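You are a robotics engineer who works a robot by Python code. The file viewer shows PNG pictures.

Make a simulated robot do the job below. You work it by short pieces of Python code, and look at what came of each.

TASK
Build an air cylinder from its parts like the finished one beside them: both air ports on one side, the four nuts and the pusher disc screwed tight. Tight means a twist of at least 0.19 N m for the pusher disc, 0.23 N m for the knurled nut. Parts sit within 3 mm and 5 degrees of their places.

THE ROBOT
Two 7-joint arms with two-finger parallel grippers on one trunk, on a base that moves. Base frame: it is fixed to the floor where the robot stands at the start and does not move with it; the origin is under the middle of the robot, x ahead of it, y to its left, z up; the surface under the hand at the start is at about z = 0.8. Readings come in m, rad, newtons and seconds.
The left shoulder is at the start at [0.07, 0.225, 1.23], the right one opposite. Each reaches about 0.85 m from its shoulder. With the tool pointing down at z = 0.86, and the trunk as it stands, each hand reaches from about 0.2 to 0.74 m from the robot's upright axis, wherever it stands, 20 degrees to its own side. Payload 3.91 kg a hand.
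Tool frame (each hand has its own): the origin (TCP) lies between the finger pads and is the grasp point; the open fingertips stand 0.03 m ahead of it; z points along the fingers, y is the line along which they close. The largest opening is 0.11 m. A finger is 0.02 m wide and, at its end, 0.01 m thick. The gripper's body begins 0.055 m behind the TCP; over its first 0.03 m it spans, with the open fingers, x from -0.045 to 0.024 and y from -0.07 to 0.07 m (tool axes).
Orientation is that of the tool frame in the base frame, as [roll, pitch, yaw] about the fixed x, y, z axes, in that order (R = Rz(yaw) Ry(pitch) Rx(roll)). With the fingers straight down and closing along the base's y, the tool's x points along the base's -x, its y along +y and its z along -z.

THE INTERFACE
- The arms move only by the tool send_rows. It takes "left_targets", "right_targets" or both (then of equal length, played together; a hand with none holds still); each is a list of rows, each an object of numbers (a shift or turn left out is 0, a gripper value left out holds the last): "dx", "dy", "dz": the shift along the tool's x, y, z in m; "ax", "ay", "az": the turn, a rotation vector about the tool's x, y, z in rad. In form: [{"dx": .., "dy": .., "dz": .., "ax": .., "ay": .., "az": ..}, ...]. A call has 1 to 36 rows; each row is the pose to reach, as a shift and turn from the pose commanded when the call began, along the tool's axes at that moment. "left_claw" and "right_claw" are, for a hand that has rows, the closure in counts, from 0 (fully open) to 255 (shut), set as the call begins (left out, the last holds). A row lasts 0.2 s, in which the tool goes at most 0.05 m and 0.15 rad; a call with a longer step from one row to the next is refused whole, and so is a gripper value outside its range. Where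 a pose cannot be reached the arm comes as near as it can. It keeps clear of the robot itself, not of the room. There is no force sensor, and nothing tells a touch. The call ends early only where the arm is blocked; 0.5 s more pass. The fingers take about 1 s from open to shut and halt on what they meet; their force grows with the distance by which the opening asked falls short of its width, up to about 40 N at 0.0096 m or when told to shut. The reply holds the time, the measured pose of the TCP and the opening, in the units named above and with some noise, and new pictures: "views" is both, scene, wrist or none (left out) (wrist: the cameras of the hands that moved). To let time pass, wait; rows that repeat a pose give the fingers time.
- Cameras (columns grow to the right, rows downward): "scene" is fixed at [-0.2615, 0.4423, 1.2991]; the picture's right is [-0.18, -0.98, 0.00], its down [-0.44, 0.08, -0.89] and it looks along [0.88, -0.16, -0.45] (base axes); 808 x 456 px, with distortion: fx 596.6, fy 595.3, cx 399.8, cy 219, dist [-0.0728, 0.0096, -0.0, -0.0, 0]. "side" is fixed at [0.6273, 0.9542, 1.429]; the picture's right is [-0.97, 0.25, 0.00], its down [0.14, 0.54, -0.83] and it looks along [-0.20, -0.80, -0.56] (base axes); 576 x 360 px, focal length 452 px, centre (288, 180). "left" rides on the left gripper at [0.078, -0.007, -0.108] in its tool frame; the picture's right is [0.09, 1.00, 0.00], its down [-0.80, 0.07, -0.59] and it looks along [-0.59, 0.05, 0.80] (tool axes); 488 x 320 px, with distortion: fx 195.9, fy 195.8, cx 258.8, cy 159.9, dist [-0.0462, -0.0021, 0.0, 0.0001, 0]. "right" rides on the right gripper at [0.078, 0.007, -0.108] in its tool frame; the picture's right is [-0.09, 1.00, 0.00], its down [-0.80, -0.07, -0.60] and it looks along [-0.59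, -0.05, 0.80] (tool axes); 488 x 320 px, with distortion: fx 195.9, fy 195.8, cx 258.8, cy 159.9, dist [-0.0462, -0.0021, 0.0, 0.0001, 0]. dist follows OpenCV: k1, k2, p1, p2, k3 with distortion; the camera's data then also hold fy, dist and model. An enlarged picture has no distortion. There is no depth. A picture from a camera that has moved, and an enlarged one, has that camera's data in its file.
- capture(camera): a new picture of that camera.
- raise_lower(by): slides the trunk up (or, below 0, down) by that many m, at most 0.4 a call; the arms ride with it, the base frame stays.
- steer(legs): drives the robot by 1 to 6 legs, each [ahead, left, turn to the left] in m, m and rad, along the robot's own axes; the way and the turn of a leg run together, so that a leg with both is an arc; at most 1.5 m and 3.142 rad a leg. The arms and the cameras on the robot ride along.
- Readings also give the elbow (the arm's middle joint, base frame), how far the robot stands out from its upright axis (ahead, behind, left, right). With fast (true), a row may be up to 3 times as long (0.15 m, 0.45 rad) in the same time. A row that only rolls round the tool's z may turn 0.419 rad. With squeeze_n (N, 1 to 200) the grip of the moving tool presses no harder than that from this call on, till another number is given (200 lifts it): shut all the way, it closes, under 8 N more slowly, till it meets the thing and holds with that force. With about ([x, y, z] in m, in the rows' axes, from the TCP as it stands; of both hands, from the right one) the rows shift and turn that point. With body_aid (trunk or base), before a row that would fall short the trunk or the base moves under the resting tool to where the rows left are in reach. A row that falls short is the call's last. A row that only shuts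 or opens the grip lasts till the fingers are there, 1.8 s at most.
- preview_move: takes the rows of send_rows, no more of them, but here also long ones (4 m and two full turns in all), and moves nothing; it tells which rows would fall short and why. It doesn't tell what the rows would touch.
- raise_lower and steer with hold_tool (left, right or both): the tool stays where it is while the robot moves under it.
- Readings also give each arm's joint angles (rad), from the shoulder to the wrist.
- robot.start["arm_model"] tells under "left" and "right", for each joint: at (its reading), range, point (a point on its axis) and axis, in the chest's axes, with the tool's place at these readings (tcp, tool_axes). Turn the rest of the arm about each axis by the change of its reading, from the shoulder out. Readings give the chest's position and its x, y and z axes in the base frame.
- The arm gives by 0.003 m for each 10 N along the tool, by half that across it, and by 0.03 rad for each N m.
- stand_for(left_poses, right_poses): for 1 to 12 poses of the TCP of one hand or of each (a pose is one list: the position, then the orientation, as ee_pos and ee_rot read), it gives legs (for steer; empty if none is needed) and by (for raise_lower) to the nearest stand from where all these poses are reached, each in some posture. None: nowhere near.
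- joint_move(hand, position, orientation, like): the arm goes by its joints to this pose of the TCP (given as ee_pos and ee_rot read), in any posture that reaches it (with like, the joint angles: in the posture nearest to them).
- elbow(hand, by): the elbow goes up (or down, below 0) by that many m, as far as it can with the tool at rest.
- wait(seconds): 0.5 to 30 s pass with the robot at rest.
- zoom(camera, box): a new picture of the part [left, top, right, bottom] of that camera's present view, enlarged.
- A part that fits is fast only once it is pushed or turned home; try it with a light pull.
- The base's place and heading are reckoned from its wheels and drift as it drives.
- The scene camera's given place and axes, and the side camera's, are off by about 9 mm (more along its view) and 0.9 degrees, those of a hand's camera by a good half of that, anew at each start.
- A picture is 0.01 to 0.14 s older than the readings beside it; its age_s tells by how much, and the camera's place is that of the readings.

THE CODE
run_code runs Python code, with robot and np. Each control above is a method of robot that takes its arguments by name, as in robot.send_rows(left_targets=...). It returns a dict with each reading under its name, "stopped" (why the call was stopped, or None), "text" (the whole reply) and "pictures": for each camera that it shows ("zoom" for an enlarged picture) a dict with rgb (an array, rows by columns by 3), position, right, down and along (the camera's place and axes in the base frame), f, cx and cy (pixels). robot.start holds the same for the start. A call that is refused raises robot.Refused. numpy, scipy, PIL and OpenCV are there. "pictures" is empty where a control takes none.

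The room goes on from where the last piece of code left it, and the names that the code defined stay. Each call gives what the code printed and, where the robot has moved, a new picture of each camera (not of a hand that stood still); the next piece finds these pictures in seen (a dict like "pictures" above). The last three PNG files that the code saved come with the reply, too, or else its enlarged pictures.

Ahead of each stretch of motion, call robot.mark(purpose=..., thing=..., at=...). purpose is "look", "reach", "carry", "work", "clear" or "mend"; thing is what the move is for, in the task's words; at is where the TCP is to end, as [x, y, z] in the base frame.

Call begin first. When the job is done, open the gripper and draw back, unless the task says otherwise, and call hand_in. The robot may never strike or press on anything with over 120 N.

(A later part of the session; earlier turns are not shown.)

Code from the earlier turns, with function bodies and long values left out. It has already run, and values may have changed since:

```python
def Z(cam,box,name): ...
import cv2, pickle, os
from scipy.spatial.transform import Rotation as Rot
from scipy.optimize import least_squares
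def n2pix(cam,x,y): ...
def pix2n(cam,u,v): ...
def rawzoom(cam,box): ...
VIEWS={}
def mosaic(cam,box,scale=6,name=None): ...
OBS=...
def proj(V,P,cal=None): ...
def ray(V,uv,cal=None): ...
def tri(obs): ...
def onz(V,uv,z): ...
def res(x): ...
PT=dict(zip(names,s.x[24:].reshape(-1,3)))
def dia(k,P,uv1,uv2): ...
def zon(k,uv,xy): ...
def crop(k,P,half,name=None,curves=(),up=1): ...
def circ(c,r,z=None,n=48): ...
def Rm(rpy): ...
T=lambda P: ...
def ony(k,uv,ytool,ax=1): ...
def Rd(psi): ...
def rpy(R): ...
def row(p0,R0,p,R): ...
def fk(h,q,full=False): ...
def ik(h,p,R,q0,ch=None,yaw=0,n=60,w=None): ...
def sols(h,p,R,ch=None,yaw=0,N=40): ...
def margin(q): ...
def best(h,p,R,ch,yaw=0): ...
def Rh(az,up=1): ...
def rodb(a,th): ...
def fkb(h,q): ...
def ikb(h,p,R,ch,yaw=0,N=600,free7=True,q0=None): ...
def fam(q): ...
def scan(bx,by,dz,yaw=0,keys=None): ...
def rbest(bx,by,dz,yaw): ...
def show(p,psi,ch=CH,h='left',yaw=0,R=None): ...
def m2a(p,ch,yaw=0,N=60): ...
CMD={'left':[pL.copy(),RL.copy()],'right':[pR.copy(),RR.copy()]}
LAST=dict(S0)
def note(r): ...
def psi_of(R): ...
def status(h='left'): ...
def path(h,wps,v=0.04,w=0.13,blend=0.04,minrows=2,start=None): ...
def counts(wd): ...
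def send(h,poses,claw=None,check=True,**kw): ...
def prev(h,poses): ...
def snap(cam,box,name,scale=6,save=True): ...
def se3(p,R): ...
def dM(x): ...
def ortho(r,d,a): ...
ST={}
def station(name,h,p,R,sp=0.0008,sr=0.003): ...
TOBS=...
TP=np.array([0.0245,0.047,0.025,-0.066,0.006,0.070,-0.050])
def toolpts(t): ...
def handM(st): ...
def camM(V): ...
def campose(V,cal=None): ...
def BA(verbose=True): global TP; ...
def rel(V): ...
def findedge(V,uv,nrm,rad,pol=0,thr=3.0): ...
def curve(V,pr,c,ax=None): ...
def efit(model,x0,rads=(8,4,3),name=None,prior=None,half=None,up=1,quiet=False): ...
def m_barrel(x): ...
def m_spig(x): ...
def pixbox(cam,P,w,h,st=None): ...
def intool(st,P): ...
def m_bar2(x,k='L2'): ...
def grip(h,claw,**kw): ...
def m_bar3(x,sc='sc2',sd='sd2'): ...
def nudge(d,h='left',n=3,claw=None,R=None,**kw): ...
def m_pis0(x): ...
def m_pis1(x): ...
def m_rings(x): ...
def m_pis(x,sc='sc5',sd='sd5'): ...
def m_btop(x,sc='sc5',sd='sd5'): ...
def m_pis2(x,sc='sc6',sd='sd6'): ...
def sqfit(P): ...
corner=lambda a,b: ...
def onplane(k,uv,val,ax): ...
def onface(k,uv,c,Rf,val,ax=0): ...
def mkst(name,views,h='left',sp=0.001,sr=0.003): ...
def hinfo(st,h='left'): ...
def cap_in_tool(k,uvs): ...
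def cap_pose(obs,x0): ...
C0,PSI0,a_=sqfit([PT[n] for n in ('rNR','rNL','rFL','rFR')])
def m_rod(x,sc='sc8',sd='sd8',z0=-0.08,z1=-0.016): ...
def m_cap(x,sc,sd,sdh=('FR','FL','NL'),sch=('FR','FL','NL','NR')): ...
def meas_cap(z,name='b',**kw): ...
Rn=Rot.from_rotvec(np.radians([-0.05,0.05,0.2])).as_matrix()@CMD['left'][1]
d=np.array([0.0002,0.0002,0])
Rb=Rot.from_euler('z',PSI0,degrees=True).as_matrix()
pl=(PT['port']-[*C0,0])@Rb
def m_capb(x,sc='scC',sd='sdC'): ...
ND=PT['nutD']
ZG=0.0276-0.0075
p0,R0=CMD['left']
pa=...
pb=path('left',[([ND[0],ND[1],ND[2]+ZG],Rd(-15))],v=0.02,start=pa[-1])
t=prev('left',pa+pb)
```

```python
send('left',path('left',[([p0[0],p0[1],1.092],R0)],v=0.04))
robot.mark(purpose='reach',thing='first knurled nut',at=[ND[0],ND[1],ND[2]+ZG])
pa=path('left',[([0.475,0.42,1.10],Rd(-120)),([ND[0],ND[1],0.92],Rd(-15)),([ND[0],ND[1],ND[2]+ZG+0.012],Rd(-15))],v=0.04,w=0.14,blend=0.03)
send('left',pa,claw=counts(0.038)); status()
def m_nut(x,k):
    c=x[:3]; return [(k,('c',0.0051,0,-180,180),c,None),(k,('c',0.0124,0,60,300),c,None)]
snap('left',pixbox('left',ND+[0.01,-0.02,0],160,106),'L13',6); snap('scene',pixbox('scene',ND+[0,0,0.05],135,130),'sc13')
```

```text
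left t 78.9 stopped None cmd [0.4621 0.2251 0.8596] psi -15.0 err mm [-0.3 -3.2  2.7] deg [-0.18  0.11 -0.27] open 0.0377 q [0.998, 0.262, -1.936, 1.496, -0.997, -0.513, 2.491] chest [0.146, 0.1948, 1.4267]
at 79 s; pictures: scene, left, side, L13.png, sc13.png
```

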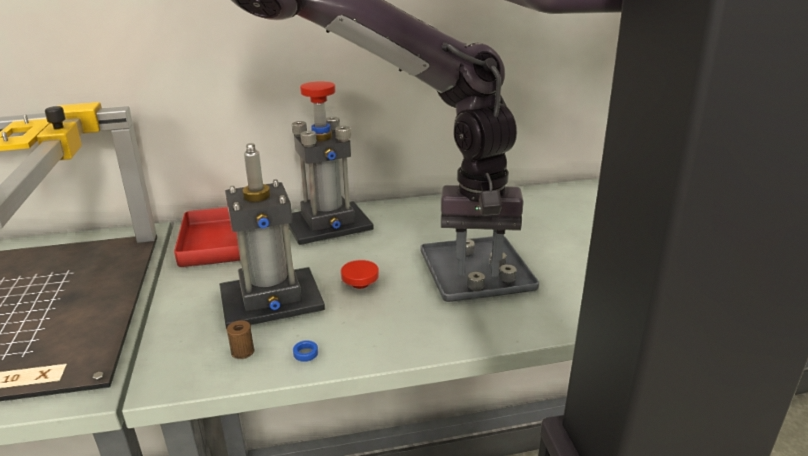

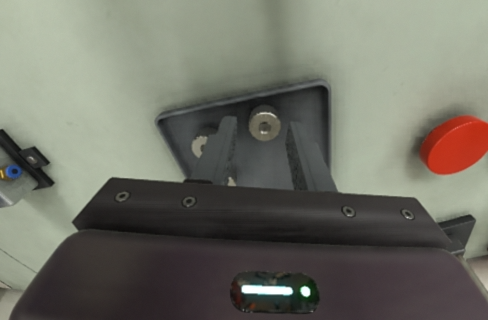

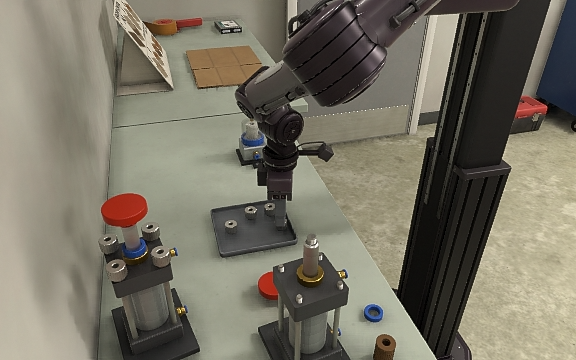

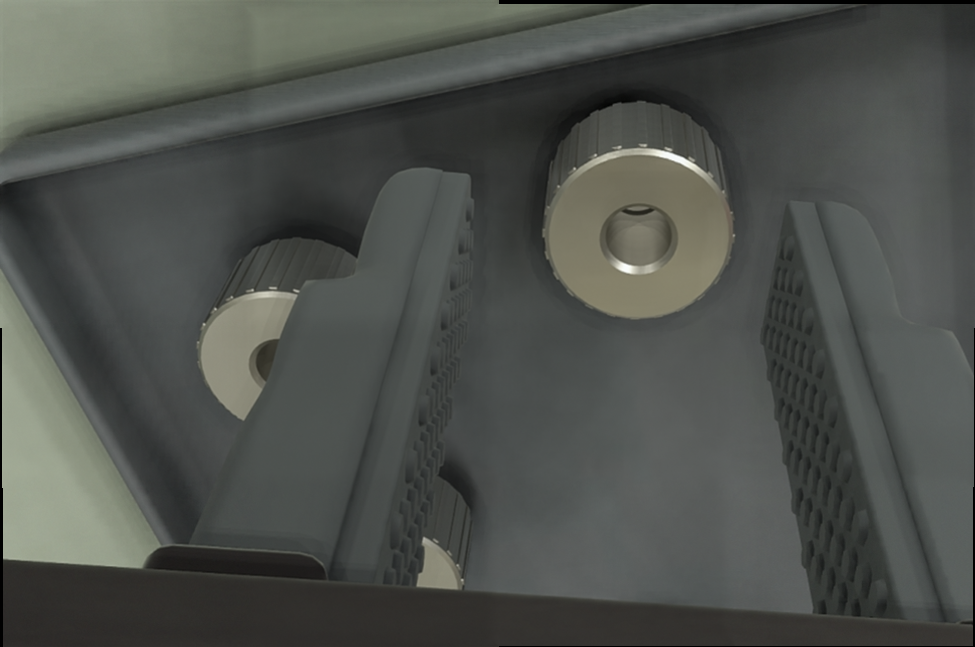

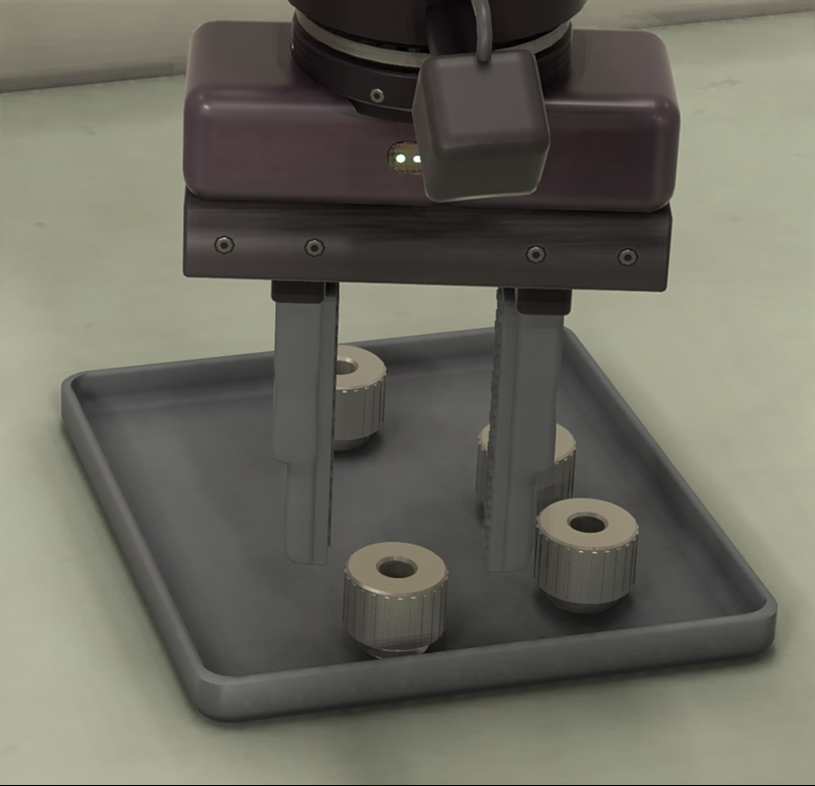

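```python
mkst('l13',['L13','sc13'],sp=0.0015)
OBS['nutD'].update(L13=(638.5,237.5),sc13=(397,567)); OBS['nutC']['sc13']=(587,523)
for n,a in zip(['s1','s2','s3','s4'],[(224,244),(314,247),(535,254),(627,257)]): TOBS[n].update(sc13=a)
BA(False); hinfo('l13'); print('nut in tool',intool('l13',PT['nutD'])*1000)
def m_nutr(x,k='L13'):
    c=np.array([x[0],x[1],PT['nutD'][2]]); return [(k,('c',x[2],0,-180,180),c,None),(k,('c',x[3],0,100,260,-1),c,None),(k,('c',x[4],0,-70,70,1),c,None)]
xn=efit(m_nutr,[*PT['nutD'][:2],0.0052,0.0126,0.0119],rads=(5,3),name='a')
print(intool('l13',[xn[0],xn[1],PT['nutD'][2]])*1000)
c=PT['nutC']; 
print('knurl bottom, neck bottom',zon('sc13',(584,604),c[:2]+np.array([-0.0123,0.0045])),zon('sc13',(584,614),c[:2]+np.array([-0.008,0.003])))
```

```text
hand [0.4612 0.2233 0.8613] hand-cmd [-0.89 -1.82  1.74] [-0.16  0.11 -0.25] hand-read [-0.62  1.37 -0.96] [ 0.03 -0.    0.03]
nut in tool [-0.4339  2.23   33.6608]
fit [462.36 225.16   5.19  12.11  11.88]  res [('L13', 72, 0.0), ('L13', 31, 0.0), ('L13', 20, -0.0)]
[-0.6783  2.2431 33.6605]
knurl bottom, neck bottom [0.4613 0.1761 0.8119] [0.4655 0.1744 0.806 ]
at 79 s; pictures: a.png
```

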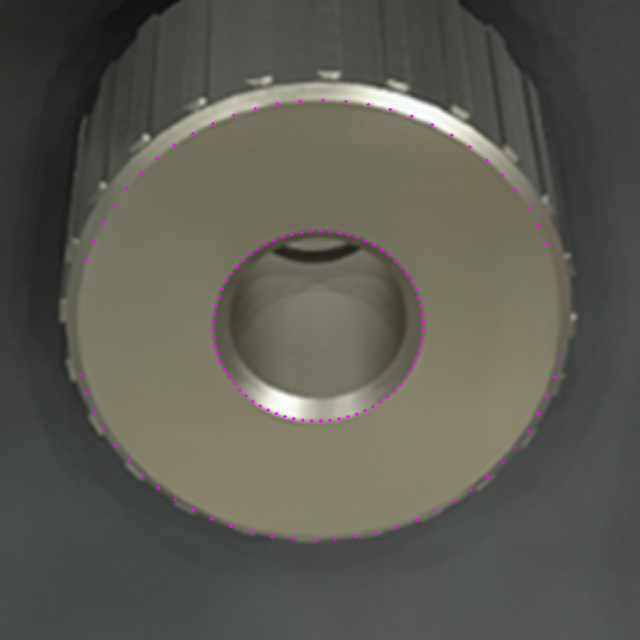

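```python
def tnudge(d,h='left',**kw): return nudge(CMD[h][1]@np.array(d),h,**kw)
tnudge([-0.00055,0.00224,0.0150],n=3); 
grip('left',255,squeeze_n=25); status()
def nut_in_tool(z0=0.0186,name='a',xy=(0,0),fixz=False):
    P=CMD['left'][0]+CMD['left'][1]@[xy[0],xy[1],z0]
    snap('left',pixbox('left',P,81,53),'LN',6,save=False); station('ln','left',*CMD['left']); VIEWS['LN']['st']='ln'
    M=handM('ln')
    def mod(x):
        c=M[:3,:3]@x[:3]+M[:3,3]; ax=-M[:3,2]; k='LN'
        return [(k,('c',0.00519,0,-180,180),c,ax),(k,('c',0.01211,0,130,230),c,ax),(k,('c',0.01188,0,-60,60,1),c,ax)]
    x=efit(mod,[xy[0],xy[1],z0],rads=(14,6,3),name=name,prior=[.005,.005,1e-5 if fixz else .003]); ST.pop('ln'); return x
xn=nut_in_tool()
```

```text
left t 81.2 stopped None cmd [0.4632 0.2271 0.8446] psi -15.0 err mm [-0.2 -3.1  1.3] deg [-0.07  0.32 -0.1 ] open 0.0241 q [0.976, 0.25, -1.946, 1.44, -0.963, -0.503, 2.449] chest [0.146, 0.1948, 1.4267]
fit [ 0.47 -0.04 17.92]  res [('LN', 70, -0.0), ('LN', 20, 0.1), ('LN', 20, 0.0)]
at 81 s; pictures: scene, left, side, a.png
```

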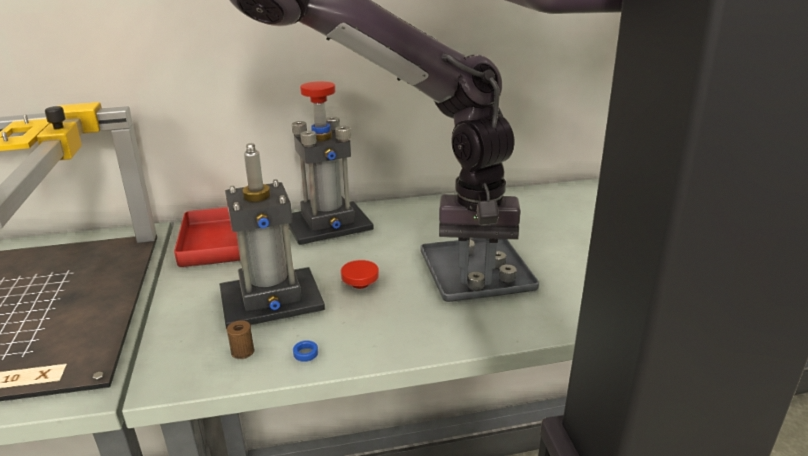

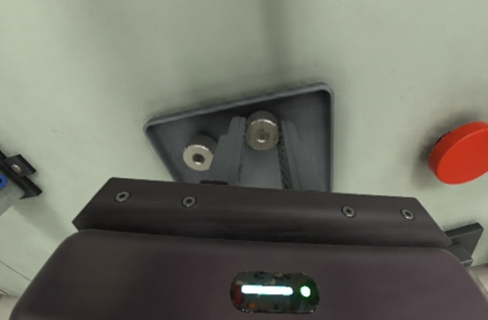

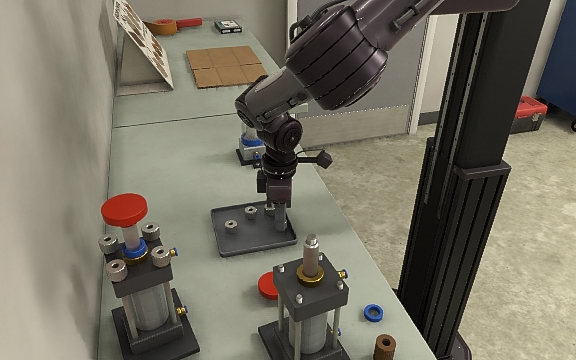

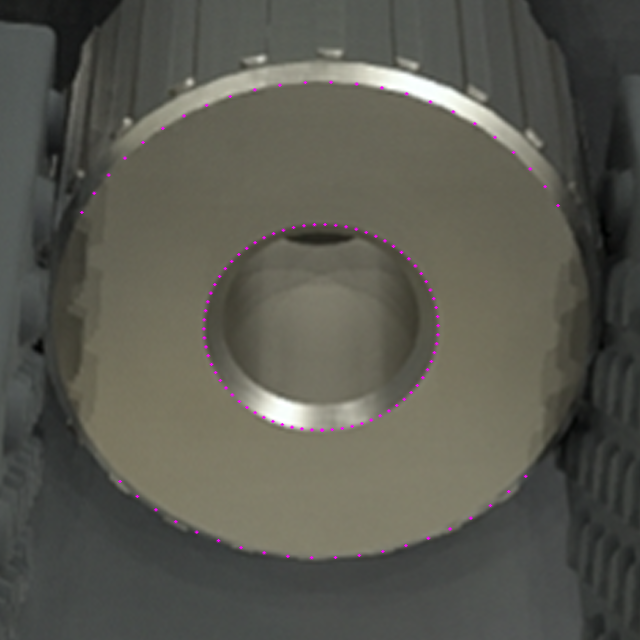

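```python
def outward(n): v=PT['r'+n][:2]-C0; return v/np.linalg.norm(v)
T1=PT['rFR']; R1=Rd(18)
robot.mark(purpose='carry',thing='first knurled nut onto its tie rod',at=[T1[0],T1[1],1.017])
p0,R0=CMD['left']
pa=path('left',[([p0[0],p0[1],0.90],R0),([0.53,0.40,1.04],Rd(10)),([*(T1[:2]+0.015*outward('FR')),1.04],R1)],v=0.04,blend=0.03)
pb=path('left',[([*(T1[:2]+[0.0005,0.001]),1.033],R1),([*(T1[:2]+[0.0005,0.001]),1.0245],R1)],v=0.012,blend=0.004,start=pa[-1])
send('left',pa+pb); status()
snap('scene',pixbox('scene',[*T1[:2],1.02],135,130),'sc14'); snap('side',pixbox('side',[*T1[:2],1.01],96,110),'sd14'); snap('left',pixbox('left',[*T1[:2],0.985],160,150),'L14',5)
```

```text
left t 85.6 stopped None cmd [0.5257 0.5072 1.0245] psi 18.0 err mm [ 0.4 -4.5  0.8] deg [ 0.03  0.01 -0.09] open 0.0241 q [1.271, 1.196, -1.705, 1.937, -1.215, -0.25, 2.587] chest [0.146, 0.1978, 1.43]
at 86 s; pictures: scene, left, side, sc14.png, sd14.png, L14.png
```

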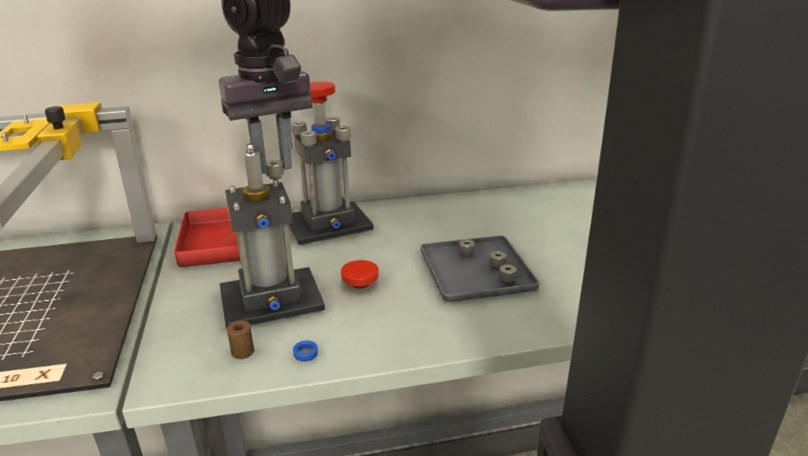

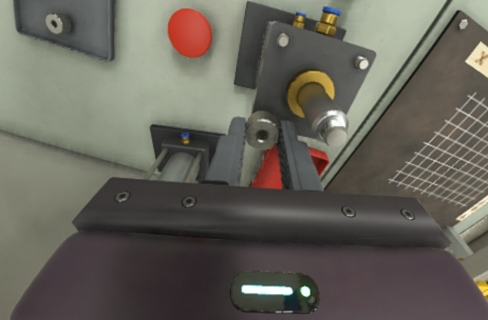

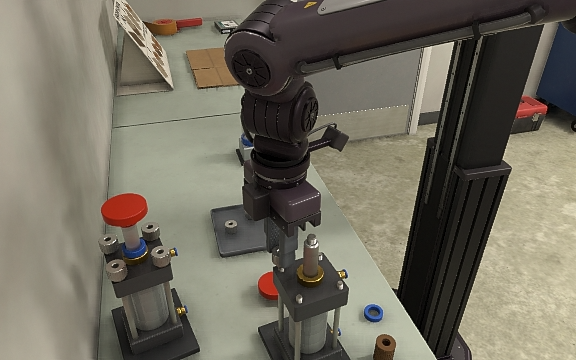

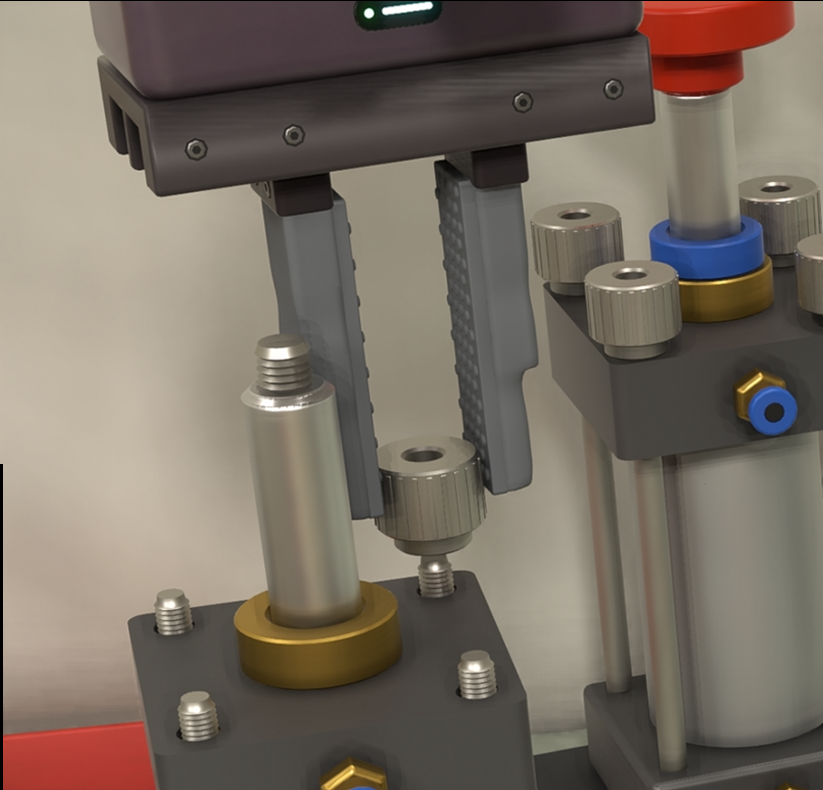

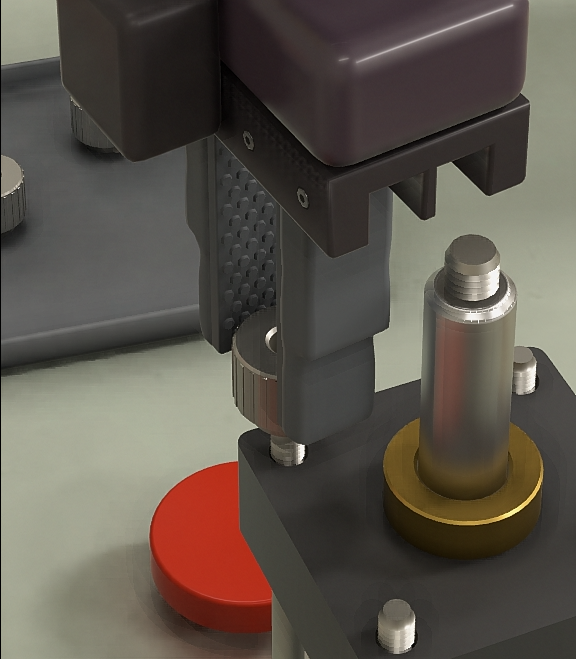

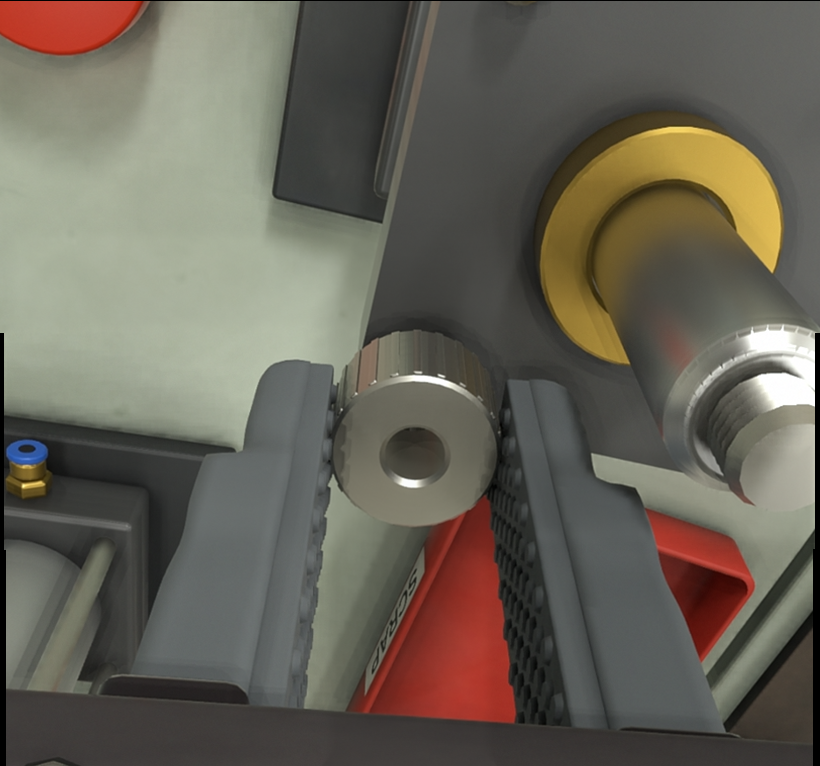

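```python
def gray(V):
    if 'g' not in V: V['g']=cv2.GaussianBlur(V['rgb'].astype(np.float32).mean(2),(0,0),0.6)
    return V['g']
def find_screws(k,M,rad=16,thr=0.55):
    V=VIEWS[k]; g=gray(V); p,_=campose(V); tp=toolpts(TP); found={}; maps={}
    for n in ['s1','s2','s3','s4','b1','b2','b3','b4']:
        c=M[:3,:3]@tp[n]+M[:3,3]; nrm=M[:3,0]*(1 if n[0]=='s' else -1); d=(p-c)/np.linalg.norm(p-c)
        if d@nrm<0.25: continue
        uv=proj(V,c); A=np.c_[proj(V,c+M[:3,1]*1e-3)-uv,proj(V,c+M[:3,2]*1e-3)-uv]; hs=int(np.ceil(abs(A).max()*2.7))
        i0=np.floor(uv).astype(int); 
        if i0[0]<hs+rad or i0[1]<hs+rad or i0[0]+hs+rad+1>g.shape[1] or i0[1]+hs+rad+1>g.shape[0]: continue
        o=(np.arange(4*(2*hs+1))+0.5)/4-hs; X,Y=np.meshgrid(o+i0[0]-uv[0],o+i0[1]-uv[1]); q=np.stack([X,Y],-1)@np.linalg.inv(A).T; rr=np.linalg.norm(q,axis=-1)
        T=cv2.resize(np.where(rr<0.85,0.1,np.where(rr<1.75,1,np.where(rr<2.2,0.0,0.25))).astype(np.float32),(2*hs+1,2*hs+1),interpolation=cv2.INTER_AREA)
        m=cv2.matchTemplate(g[i0[1]-hs-rad:i0[1]+hs+rad+1,i0[0]-hs-rad:i0[0]+hs+rad+1],T,cv2.TM_CCOEFF_NORMED)
        j,i=np.unravel_index(m[1:-1,1:-1].argmax(),(m.shape[0]-2,m.shape[1]-2)); j+=1;i+=1
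        if m[j,i]<thr: continue
        dx=0.5*(m[j,i-1]-m[j,i+1])/(m[j,i-1]-2*m[j,i]+m[j,i+1]); dy=0.5*(m[j-1,i]-m[j+1,i])/(m[j-1,i]-2*m[j,i]+m[j+1,i])
        found[n]=(uv+[i-rad+dx,j-rad+dy]-0.5,float(m[j,i]))
    return found
mkst('l14',['L14','sc14','sd14'],sp=0.0015)
for k in ('sc14','sd14'): print(k,find_screws(k,handM('l14')))
for k in ('sc13','sc11','sd2','sd7'): print(k,find_screws(k,handM(VIEWS[k]['st'])),{n:o[k] for n,o in TOBS.items() if k in o})
for k,o in dict(sc14=dict(NL=(195,696),NR=(475,655),FL=(170,594)),sd14=dict(FL=(397,608),NR=(522,355)),sc8=dict(NL=(184,517),NR=(465,476),FL=(159,413),FR=(423,377)),sd8=dict(FL=(219,478),NL=(466,396),FR=(110,294),NR=(343,222))).items():
    for n,uv in o.items(): print(k,n,np.round(proj(VIEWS[k],PT['r'+n])-uv-0.5,1))
```

```text
sc14 {'s1': (array([195.2861, 148.4655]), 0.5686966776847839), 's2': (array([292.9141, 134.3245]), 0.5661048889160156), 's3': (array([521.8215, 101.4129]), 0.5661295652389526), 's4': (array([612.4677,  88.2316]), 0.5503632426261902)}
sd14 {'b1': (array([301.6482, 197.8277]), 0.7408862709999084), 'b2': (array([247.3826, 140.0746]), 0.6911889910697937)}
sc13 {'s1': (array([223.6805, 244.1118]), 0.5538877248764038), 's2': (array([313.9201, 247.0685]), 0.6900672316551208), 's3': (array([535.3305, 253.714 ]), 0.755402684211731), 's4': (array([627.1547, 256.6606]), 0.7752408981323242)} {'s1': (224, 244), 's2': (314, 247), 's3': (535, 254), 's4': (627, 257)}
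sc11 {} {'b4': (66, 27), 'b3': (177, 19)}
sd2 {} {'s1': (143, 174), 's2': (235, 146), 's3': (449, 79)}
sd7 {'s1': (array([259.1416, 370.4927]), 0.6471593976020813), 's2': (array([298.3857, 339.3867]), 0.603847861289978), 's3': (array([386.324 , 270.8778]), 0.6424107551574707), 's4': (array([419.7564, 244.6844]), 0.5997595191001892)} {'s1': (259, 371), 's2': (298, 340), 's3': (386, 271), 's4': (420, 244)}
sc14 NL [1.1 1.7]
sc14 NR [-0.1  1.6]
sc14 FL [1.5 0.7]
sd14 FL [-0.6  1.4]
sd14 NR [-2.4  0.1]
sc8 NL [2.  1.1]
sc8 NR [-0.2  1.1]
sc8 FL [2.4 2.2]
sc8 FR [0.3 1.5]
sd8 FL [0.7 0.2]
sd8 NL [-0.5  0. ]
sd8 FR [1.2 0.6]
sd8 NR [-0.1  1.8]
at 86 s; pictures: none, as the robot has not moved
```

```python
for k in ('sc14','sd14'):
    for n,(uv,s_) in find_screws(k,handM('l14')).items(): TOBS.setdefault(n,{})[k]=tuple(uv)
OBS['fport0']['L14']=(26,449)
for k,o in dict(sc8=dict(NL=(184,517),NR=(465,476),FL=(159,413),FR=(423,377)),sd8=dict(FL=(219,478),NL=(466,396),FR=(110,294),NR=(343,222))).items():
    for n,uv in o.items(): OBS['r'+n][k]=uv
BA(); hinfo('l14')
STUD={}
for n in ('NL','NR','FL','FR'):
    def mod(x):
        c=np.array([x[0],x[1],0.98]); return [(k,('s',0.004,-0.03,-0.019,s),c,None) for k in ('sc0','sd0','sc2') for s in (1,-1)][:4]
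    def mod(x):
        c=np.array([x[0],x[1],0.98]); return [(k,('s',x[2],z0,z1,s),c,None) for k in ('sc0','sd0') for s in (1,-1) for z0,z1 in ([(-0.06,-0.02)] if not(k=='sc0' and n=='FL') else [(-0.022,-0.017)])]
    x=efit(mod,[*PT['r'+n][:2],0.004],rads=(4,2.5)); STUD[n]=x[:2]; print(n,x*1000,PT['r'+n]*1000)
C0,PSI0,a_=sqfit([STUD[n] for n in ('NR','NL','FL','FR')]); print(C0,PSI0,a_)
xn=nut_in_tool(); M=handM('l14'); top=M[:3,:3]@xn+M[:3,3]; print('nut top via hand',top*1000,'bottom',(top+M[:3,2]*0.022)*1000)
def m_neck(x,sc='sc14',sd='sd14'):
    c=x[:3]
    return [(sc,('s',x[3],0.0005,0.003,1),c,None),(sc,('s',x[3],0.0005,0.003,-1),c,None),(sc,('c',0.00519,0.022,-180,180),c,None),(sd,('s',0.0126,0.008,0.02,-1),c,None),(sd,('c',0.00519,0.022,-120,-60),c,None)]
x=efit(m_neck,[*(top+M[:3,2]*0.022),0.009],rads=(8,4,2.5),name='b')
```

```text
scene [ -9.0674   1.3101  -8.8694   6.2888 -20.3854   6.6704]
side [ 0.7699 -0.8457  6.1258  2.1269 -5.0834 -9.7898]
left [-1.105   5.3784  5.2442  2.9382 -7.8896 -3.5242]
right [ 2.1049  2.556   0.6553  1.1894  1.4162 -0.1848]
l0 [-0.7265 -0.8675  0.1044  1.0474 -0.8562  1.1428]
r0 [-0.1747  0.127  -0.0622 -0.2156  0.7292 -0.1981]
l1 [ 0.5421 -0.1801 -0.3179  0.1473 -0.2585  0.6404]
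l2 [-0. -0.  0.  0.  0.  0.]
l3 [ 0.6581  0.6891  0.176   0.4179 -1.2853 -1.5549]
l4 [-0.2661 -0.2818 -0.5982 -0.7683  0.3855 -0.05  ]
l5 [ 0.2506  0.2511  0.2452 -0.4099  0.6954  1.9448]
l7 [ 1.2747  1.2996  0.6961  3.3663 -0.2844 -1.0836]
l9 [ 0.6912 -1.7591  0.3286 -5.0189  0.1287 -2.837 ]
l11 [-1.8165 -0.5722  0.1223 -2.312   0.4279 -5.5348]
l13 [-0.0578 -1.6144  0.2302  0.6314  0.3349  1.1752]
l14 [-0.0912 -0.2282  0.7884  1.0241  0.48    1.0589]
TP [ 23.1499  45.9658  25.2298 -66.5806   5.4559  71.7119 -51.1589] rms 0.44958566280765555
big [('bush', 'L1', [0.5, 1.8])]
hand [0.5257 0.506  1.0244] hand-cmd [ 0.04 -1.2  -0.07] [-0.04  0.02 -0.12] hand-read [-0.36  3.29 -0.87] [-0.08  0.   -0.03]
fit [455.85 554.93   3.99]  res [('sc0', 20, 0.1), ('sc0', 6, 0.7), ('sd0', 20, -0.1), ('sd0', 20, -0.1)]
NL [455.8517 554.9339   3.9884] [455.9412 554.844  980.3185]
fit [466.23 495.76   3.98]  res [('sc0', 18, 0.1), ('sc0', 16, 0.1), ('sd0', 20, -0.0), ('sd0', 20, -0.1)]
NR [466.231  495.7582   3.9843] [466.1601 495.6444 980.3342]
fit [514.97 565.34   3.98]  res [('sc0', 20, -0.2), ('sc0', 20, -0.1), ('sd0', 20, 0.1), ('sd0', 20, 0.1)]
FL [514.9684 565.3369   3.9751] [514.9355 565.1205 980.3884]
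fit [525.31 506.14   4.01]  res [('sc0', 19, -0.1), ('sc0', 20, -0.1), ('sd0', 20, 0.1), ('sd0', 20, 0.1)]
FR [525.3089 506.135    4.0062] [525.2339 506.1227 980.413 ]
[0.4906 0.5305] 9.949624538115607 0.06004613355176526
fit [ 0.54 -0.05 17.76]  res [('LN', 52, -0.1), ('LN', 18, 0.3), ('LN', 17, 0.0)]
nut top via hand [ 525.2304  505.7599 1006.6697] bottom [525.2246 505.7435 984.6698]
fit [525.11 505.66 984.3    9.  ]  res [('sc14', 20, 0.0), ('sc14', 15, -0.0), ('sc14', 68, -0.1), ('sd14', 20, 0.1), ('sd14', 12, -1.0)]
at 86 s; pictures: a.png, b.png
```

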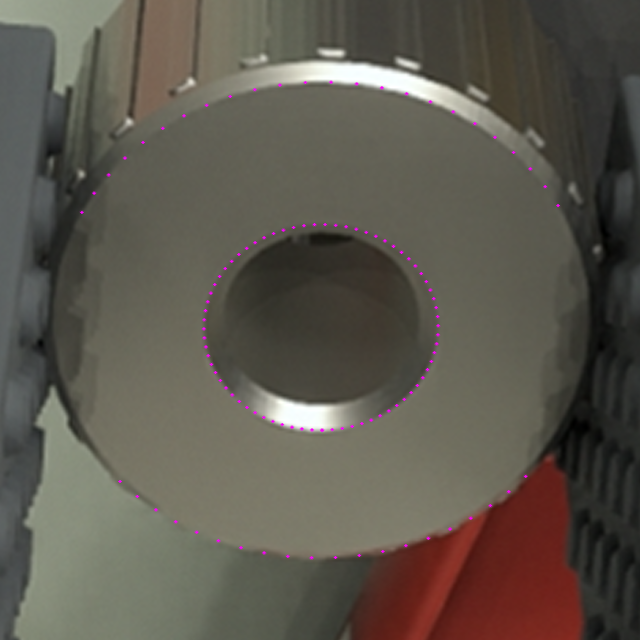

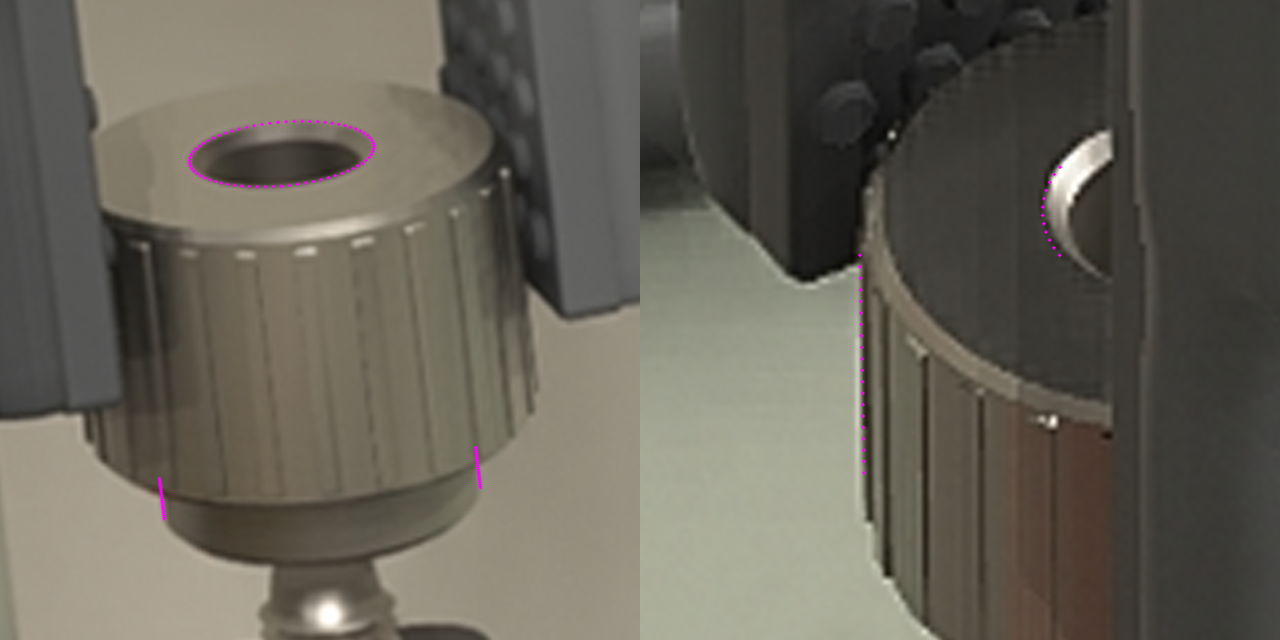

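```python
DOFF=np.array([-0.0005,0.0028,-0.0003])
def measure_hand(h='left',extra=None,save=False,quiet=False):
    p,R=CMD[h]; c=p+R[:,2]*(-0.03)
    snap('scene',pixbox('scene',c,134,140),'scH',save=save); snap('side',pixbox('side',c,96,113),'sdH',save=save)
    mkst('h',['scH','sdH'],h); M0=ST['h']['M0']; Rr=Rm(LAST[h+'_ee_rot'])
    M0[:3,:3]=Rr
    F={k:find_screws(k,M0,rad=20,thr=0.42) for k in ('scH','sdH')}; tp=toolpts(TP)
    def res(x):
        M=M0@dM(x); r=[(proj(VIEWS[k],M[:3,:3]@tp[n]+M[:3,3])-uv-0.5)/0.5 for k in F for n,(uv,s_) in F[k].items()]
        return np.concatenate(r+[x[:3]/0.0015,x[3:]/0.002])
    s=least_squares(res,np.zeros(6),x_scale=0.001,loss='soft_l1'); s=least_squares(res,s.x,x_scale=0.001,loss='cauchy',f_scale=2)
    M=M0@dM(s.x); ST.pop('h')
    if not quiet:
        print('screws',{k:list(F[k]) for k in F},'maxres %.1f'%(abs(s.fun[:-6]).max()*0.5 if len(s.fun)>6 else -1),'hand',np.round(M[:3,3]*1000,2),'-cmd',np.round((M[:3,3]-p)*1000,2),np.round(np.degrees(Rot.from_matrix(M[:3,:3]@R.T).as_rotvec()),2),'tilt',np.round(np.degrees(M[:2,2]),2))
    return M
def nut_scene(xy,ztop,name='b',k='scH'):
    def mod(x):
        c=np.array([xy[0],x[0],x[1]]); return [(k,('s',0.009,-0.0215,-0.019,1),c,None),(k,('s',0.009,-0.0215,-0.019,-1),c,None),(k,('c',0.009,-0.022,-70,70),c,None),(k,('c',0.00519,0,-180,180),c,None)]
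    return efit(mod,[xy[1],ztop],rads=(8,4,2.5),name=name)
robot.mark(purpose='work',thing='screw the first knurled nut on',at=[*STUD['FR'],1.012])
nudge([0.0001,0.00045,-0.0078],n=4); status()
M=measure_hand(); xn=nut_in_tool(); top=M[:3,:3]@xn+M[:3,3]; print('nut top',top*1000)
nut_scene(STUD['FR'],top[2])
```

```text
left t 86.6 stopped None cmd [0.5258 0.5076 1.0167] psi 18.0 err mm [ 0.7 -2.7  1.1] deg [-0.03 -0.01 -0.09] open 0.0241 q [1.255, 1.19, -1.709, 1.923, -1.196, -0.255, 2.574] chest [0.1462, 0.1976, 1.4301]
screws {'scH': ['s1', 's2', 's3', 's4'], 'sdH': ['b1', 'b2']} maxres 0.2 hand [ 526.05  506.49 1017.53] -cmd [ 0.25 -1.14  0.83] [-0.09  0.   -0.07] tilt [-0.   -0.09]
fit [ 0.33 -0.04 18.19]  res [('LN', 57, -0.1), ('LN', 19, 0.2), ('LN', 17, 0.0)]
nut top [525.7503 506.3234 999.34  ]
fit [506.17 999.24]  res [('scH', 20, -0.2), ('scH', 15, -0.1), ('scH', 25, -1.8), ('scH', 67, -0.2)]
at 87 s; pictures: scene, left, side, a.png, b.png
```

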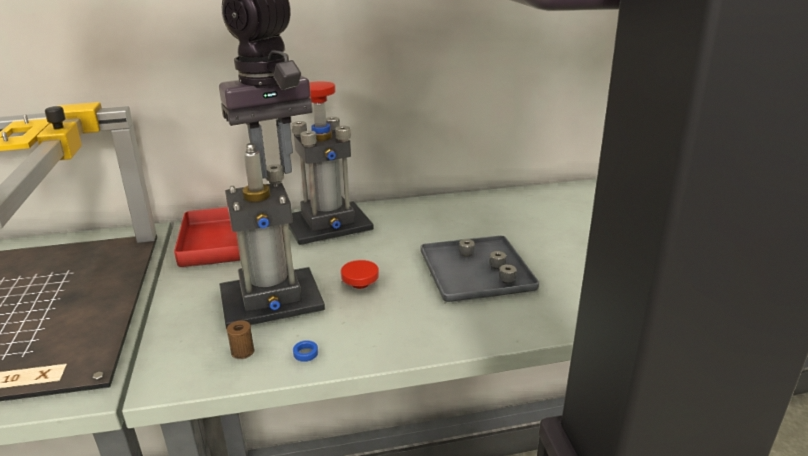

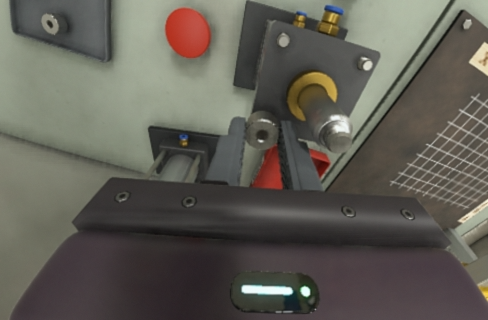

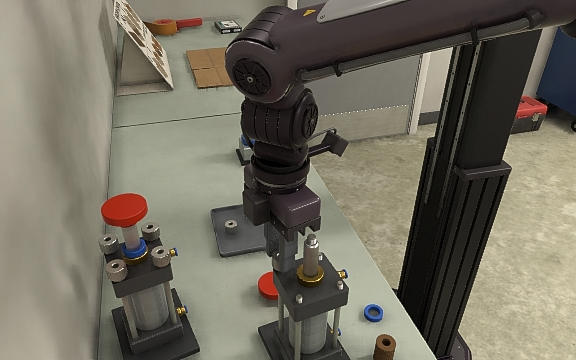

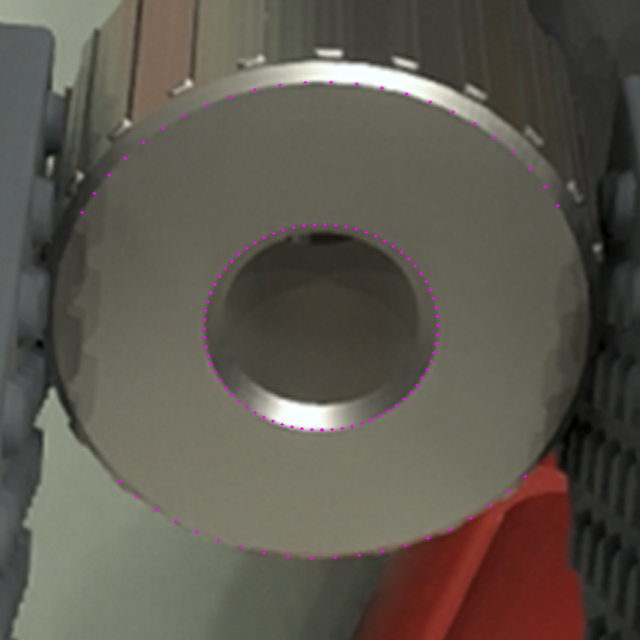

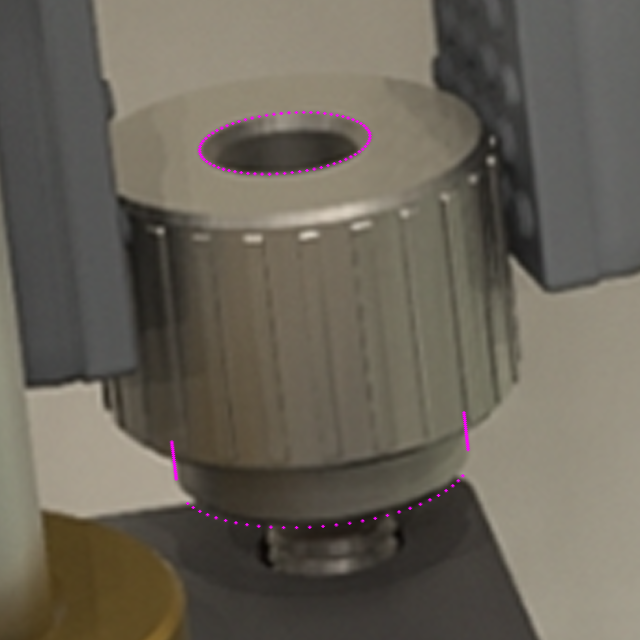

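```python
def roll_poses(h,deg,d=(0,0,0),w=0.36,dfirst=(0,0,0),start=None):
    p0,R0=start or CMD[h]; L=abs(np.radians(deg))/w; N=1
    while True:
        sp=np.minimum(np.minimum((np.arange(N)+0.9)/1.8,(N-np.arange(N)-0.3)/1.8),1)
        if sp.sum()>=L: break
        N+=1
    s=np.cumsum(sp)/sp.sum()
    return [(p0+np.array(d)*t+np.array(dfirst)*min(1,(i+1)/2),R0@Rot.from_rotvec([0,0,-np.radians(deg)*t]).as_matrix()) for i,t in enumerate(s)]
try:
    send('left',roll_poses('left',-120,d=(0,0,-0.0005),dfirst=(-0.0004,-0.0002,-0.0008),w=0.25),check=False)
except robot.Refused as e: print('refused',e)
status()
M=measure_hand(save=True); xn=nut_in_tool(); top=M[:3,:3]@xn+M[:3,3]; print('nut top',top*1000)
```

```text
left t 89.0 stopped None cmd [0.5254 0.5074 1.0154] psi -102.0 err mm [-0.5 -4.6  1.7] deg [-0.55 -0.09 -0.13] open 0.0241 q [1.431, 1.19, -1.899, 1.948, -1.147, -0.209, 0.506] chest [0.1463, 0.198, 1.4216]
screws {'scH': ['b4'], 'sdH': ['s1', 's2', 's4']} maxres 0.6 hand [ 524.66  505.38 1016.92] -cmd [-0.74 -2.06  1.52] [-0.61 -0.03 -0.04] tilt [ 0.03 -0.61]
fit [-0.04  0.02 18.57]  res [('LN', 51, 0.1), ('LN', 20, -0.1), ('LN', 19, -0.0)]
nut top [524.6752 505.1445 998.349 ]
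at 89 s; pictures: scene, left, side, scH.png, sdH.png, a.png
```

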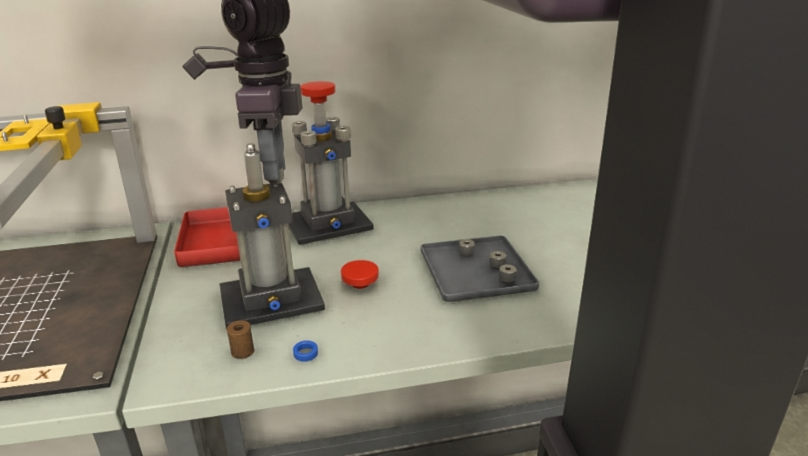

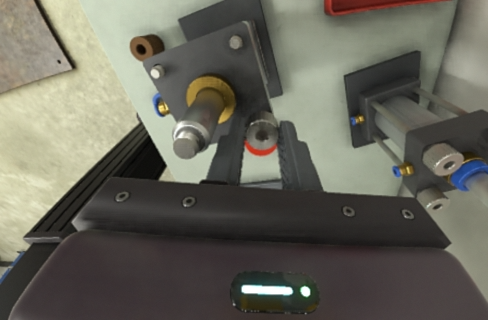

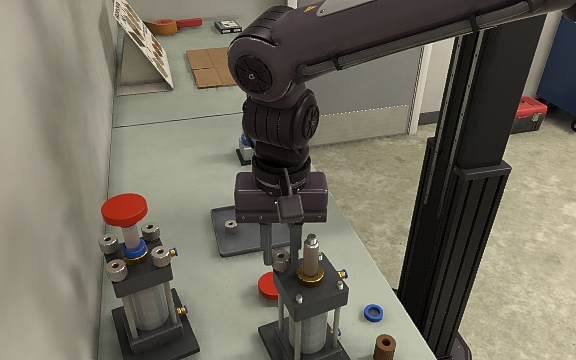

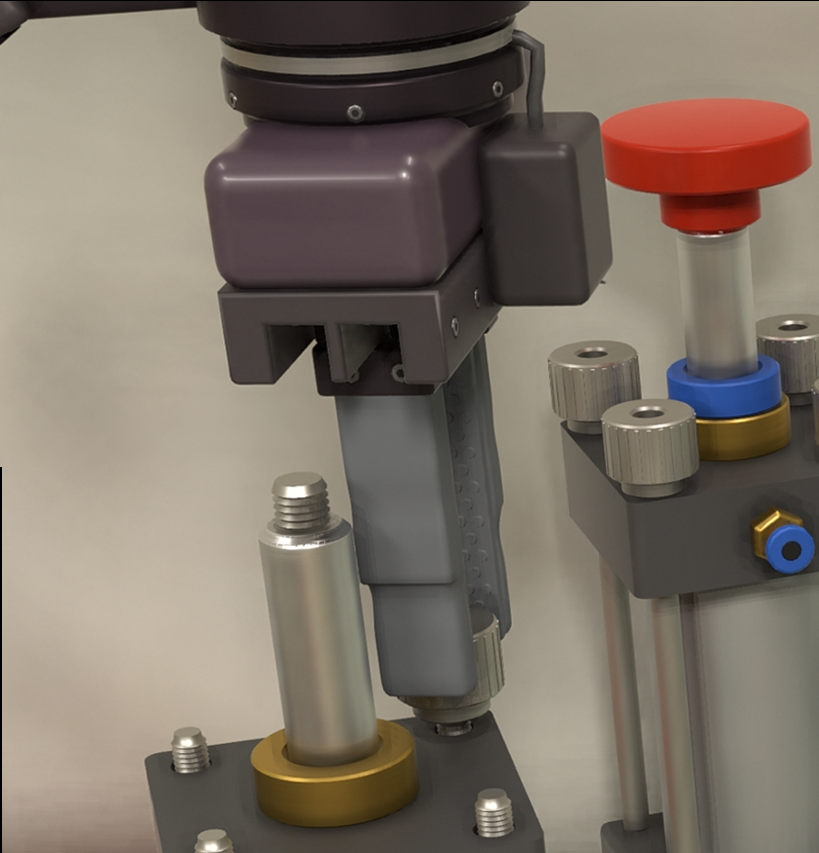

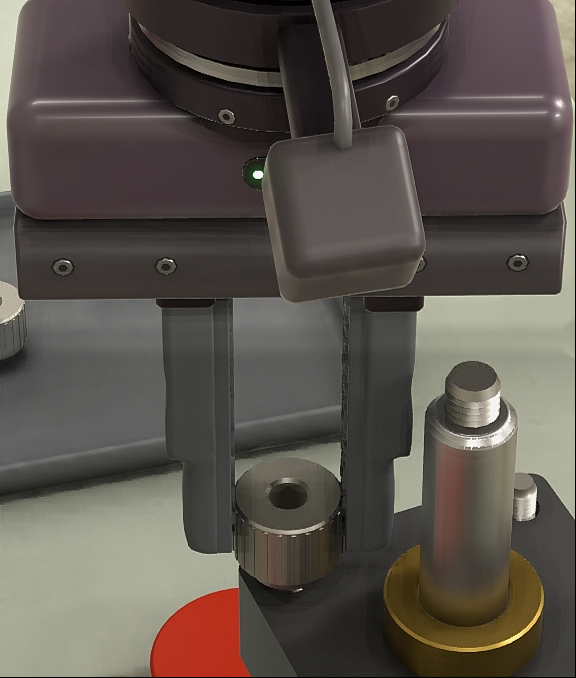

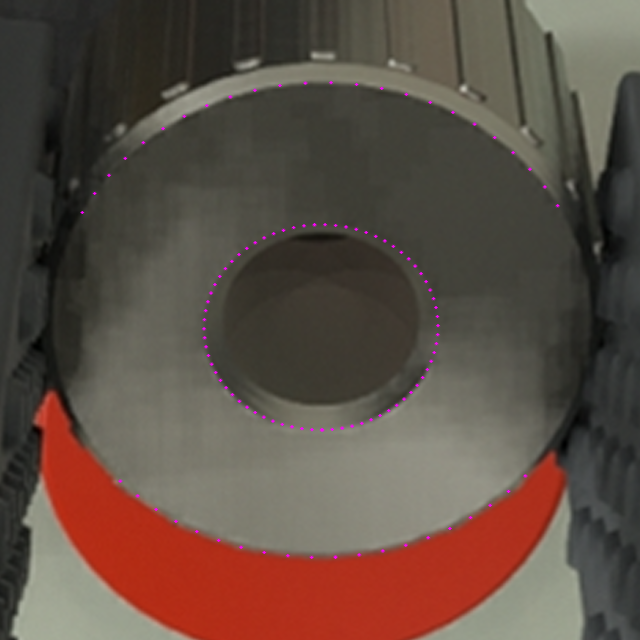

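```python
def nut_fixed(xy,ztop,name='b',sc='scH',sd='sdH'):
    def mod(x):
        c=x[:3]; return [(sc,('s',0.009,-0.0215,-0.019,1),c,None),(sc,('s',0.009,-0.0215,-0.019,-1),c,None),(sc,('c',0.009,-0.0216,-70,70),c,None),(sd,('c',0.00519,0,-180,180),c,None)]
    return efit(mod,[*xy,ztop],rads=(8,4,2.5),name=name)
nut_fixed(STUD['FR'],0.9985)
def studcheck(k,ns,name=None):
    out=[]
    for n in ns:
        V=VIEWS[k]; V0=VIEWS['sc14' if V['cam']=='scene' else 'sd14']; P=np.array([*STUD[n],0.978])
        a=proj(V0,P); b=proj(V,P); s=V['f']/V0['f']
        T=cv2.getRectSubPix(gray(V0),(41,51),(float(a[0]-.5),float(a[1]-.5))); I=cv2.getRectSubPix(gray(V),(71,81),(float(b[0]-.5),float(b[1]-.5)))
        m=cv2.matchTemplate(I,T,cv2.TM_CCOEFF_NORMED); j,i=np.unravel_index(m.argmax(),m.shape); out.append((n,int(i-15),int(j-15),round(float(m.max()),2)))
    print(k,out)
studcheck('scH',['FL','NR']); studcheck('sdH',['NR'])
```

```text
fit [525.3  506.17 998.94]  res [('scH', 14, -0.0), ('scH', 14, -0.4), ('scH', 27, -0.2), ('sdH', 58, -0.2)]
scH [('FL', 0, 0, 0.99), ('NR', 0, 0, 0.99)]
sdH [('NR', 0, 0, 0.99)]
at 89 s; pictures: b.png
```

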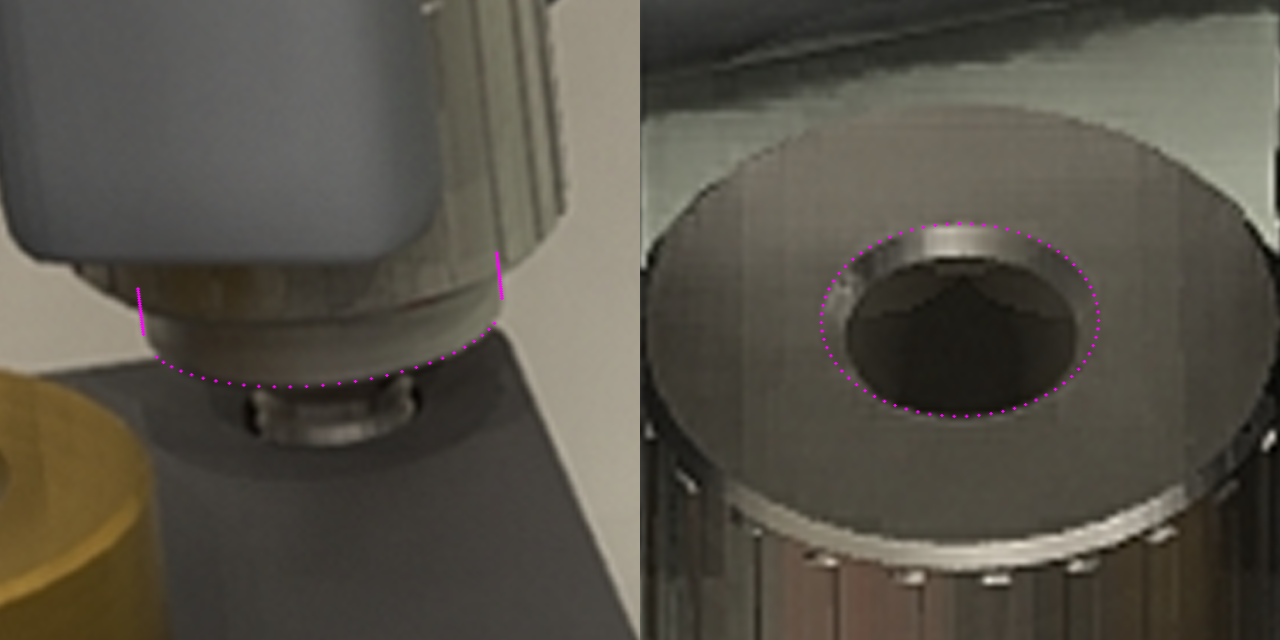

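```python
send('left',roll_poses('left',-170,d=(0,0,-0.0003)),check=False); status()
grip('left',counts(0.0295)); status()
M=measure_hand(save=True); xn=nut_in_tool(z0=M[2,3]-0.9983); print('nut in tool',xn*1000)
nut_fixed(STUD['FR'],0.9983); studcheck('scH',['FL','NR'])
```

```text
left t 91.3 stopped None cmd [0.5254 0.5074 1.0151] psi 88.0 err mm [-0.1 -2.6  1.2] deg [-0.28  0.1  -0.42] open 0.0239 q [1.609, 1.147, -2.128, 1.951, -1.073, -0.169, -2.428] chest [0.1455, 0.1982, 1.4239]
left t 93.0 stopped None cmd [0.5254 0.5074 1.0151] psi 88.0 err mm [-0.7 -3.   1.3] deg [-0.29 -0.08 -0.36] open 0.0288 q [1.606, 1.154, -2.128, 1.955, -1.066, -0.175, -2.431] chest [0.1454, 0.1982, 1.4239]
screws {'scH': [], 'sdH': ['b1', 'b2', 'b3', 'b4']} maxres 0.1 hand [ 523.96  506.98 1015.56] -cmd [-1.44 -0.45  0.46] [-0.29 -0.07 -0.34] tilt [ 0.07 -0.29]
fit [-0.29 -0.94 18.23]  res [('LN', 72, 0.2), ('LN', 20, -0.4), ('LN', 1, 0.8)]
nut in tool [-0.2914 -0.9432 18.2337]
fit [525.3  506.19 998.39]  res [('scH', 20, -0.4), ('scH', 13, -0.5), ('scH', 28, -0.1), ('sdH', 71, -0.2)]
scH [('FL', 0, 0, 0.99), ('NR', 0, 0, 0.99)]
at 93 s; pictures: scene, left, side, sdH.png, a.png, b.png
```

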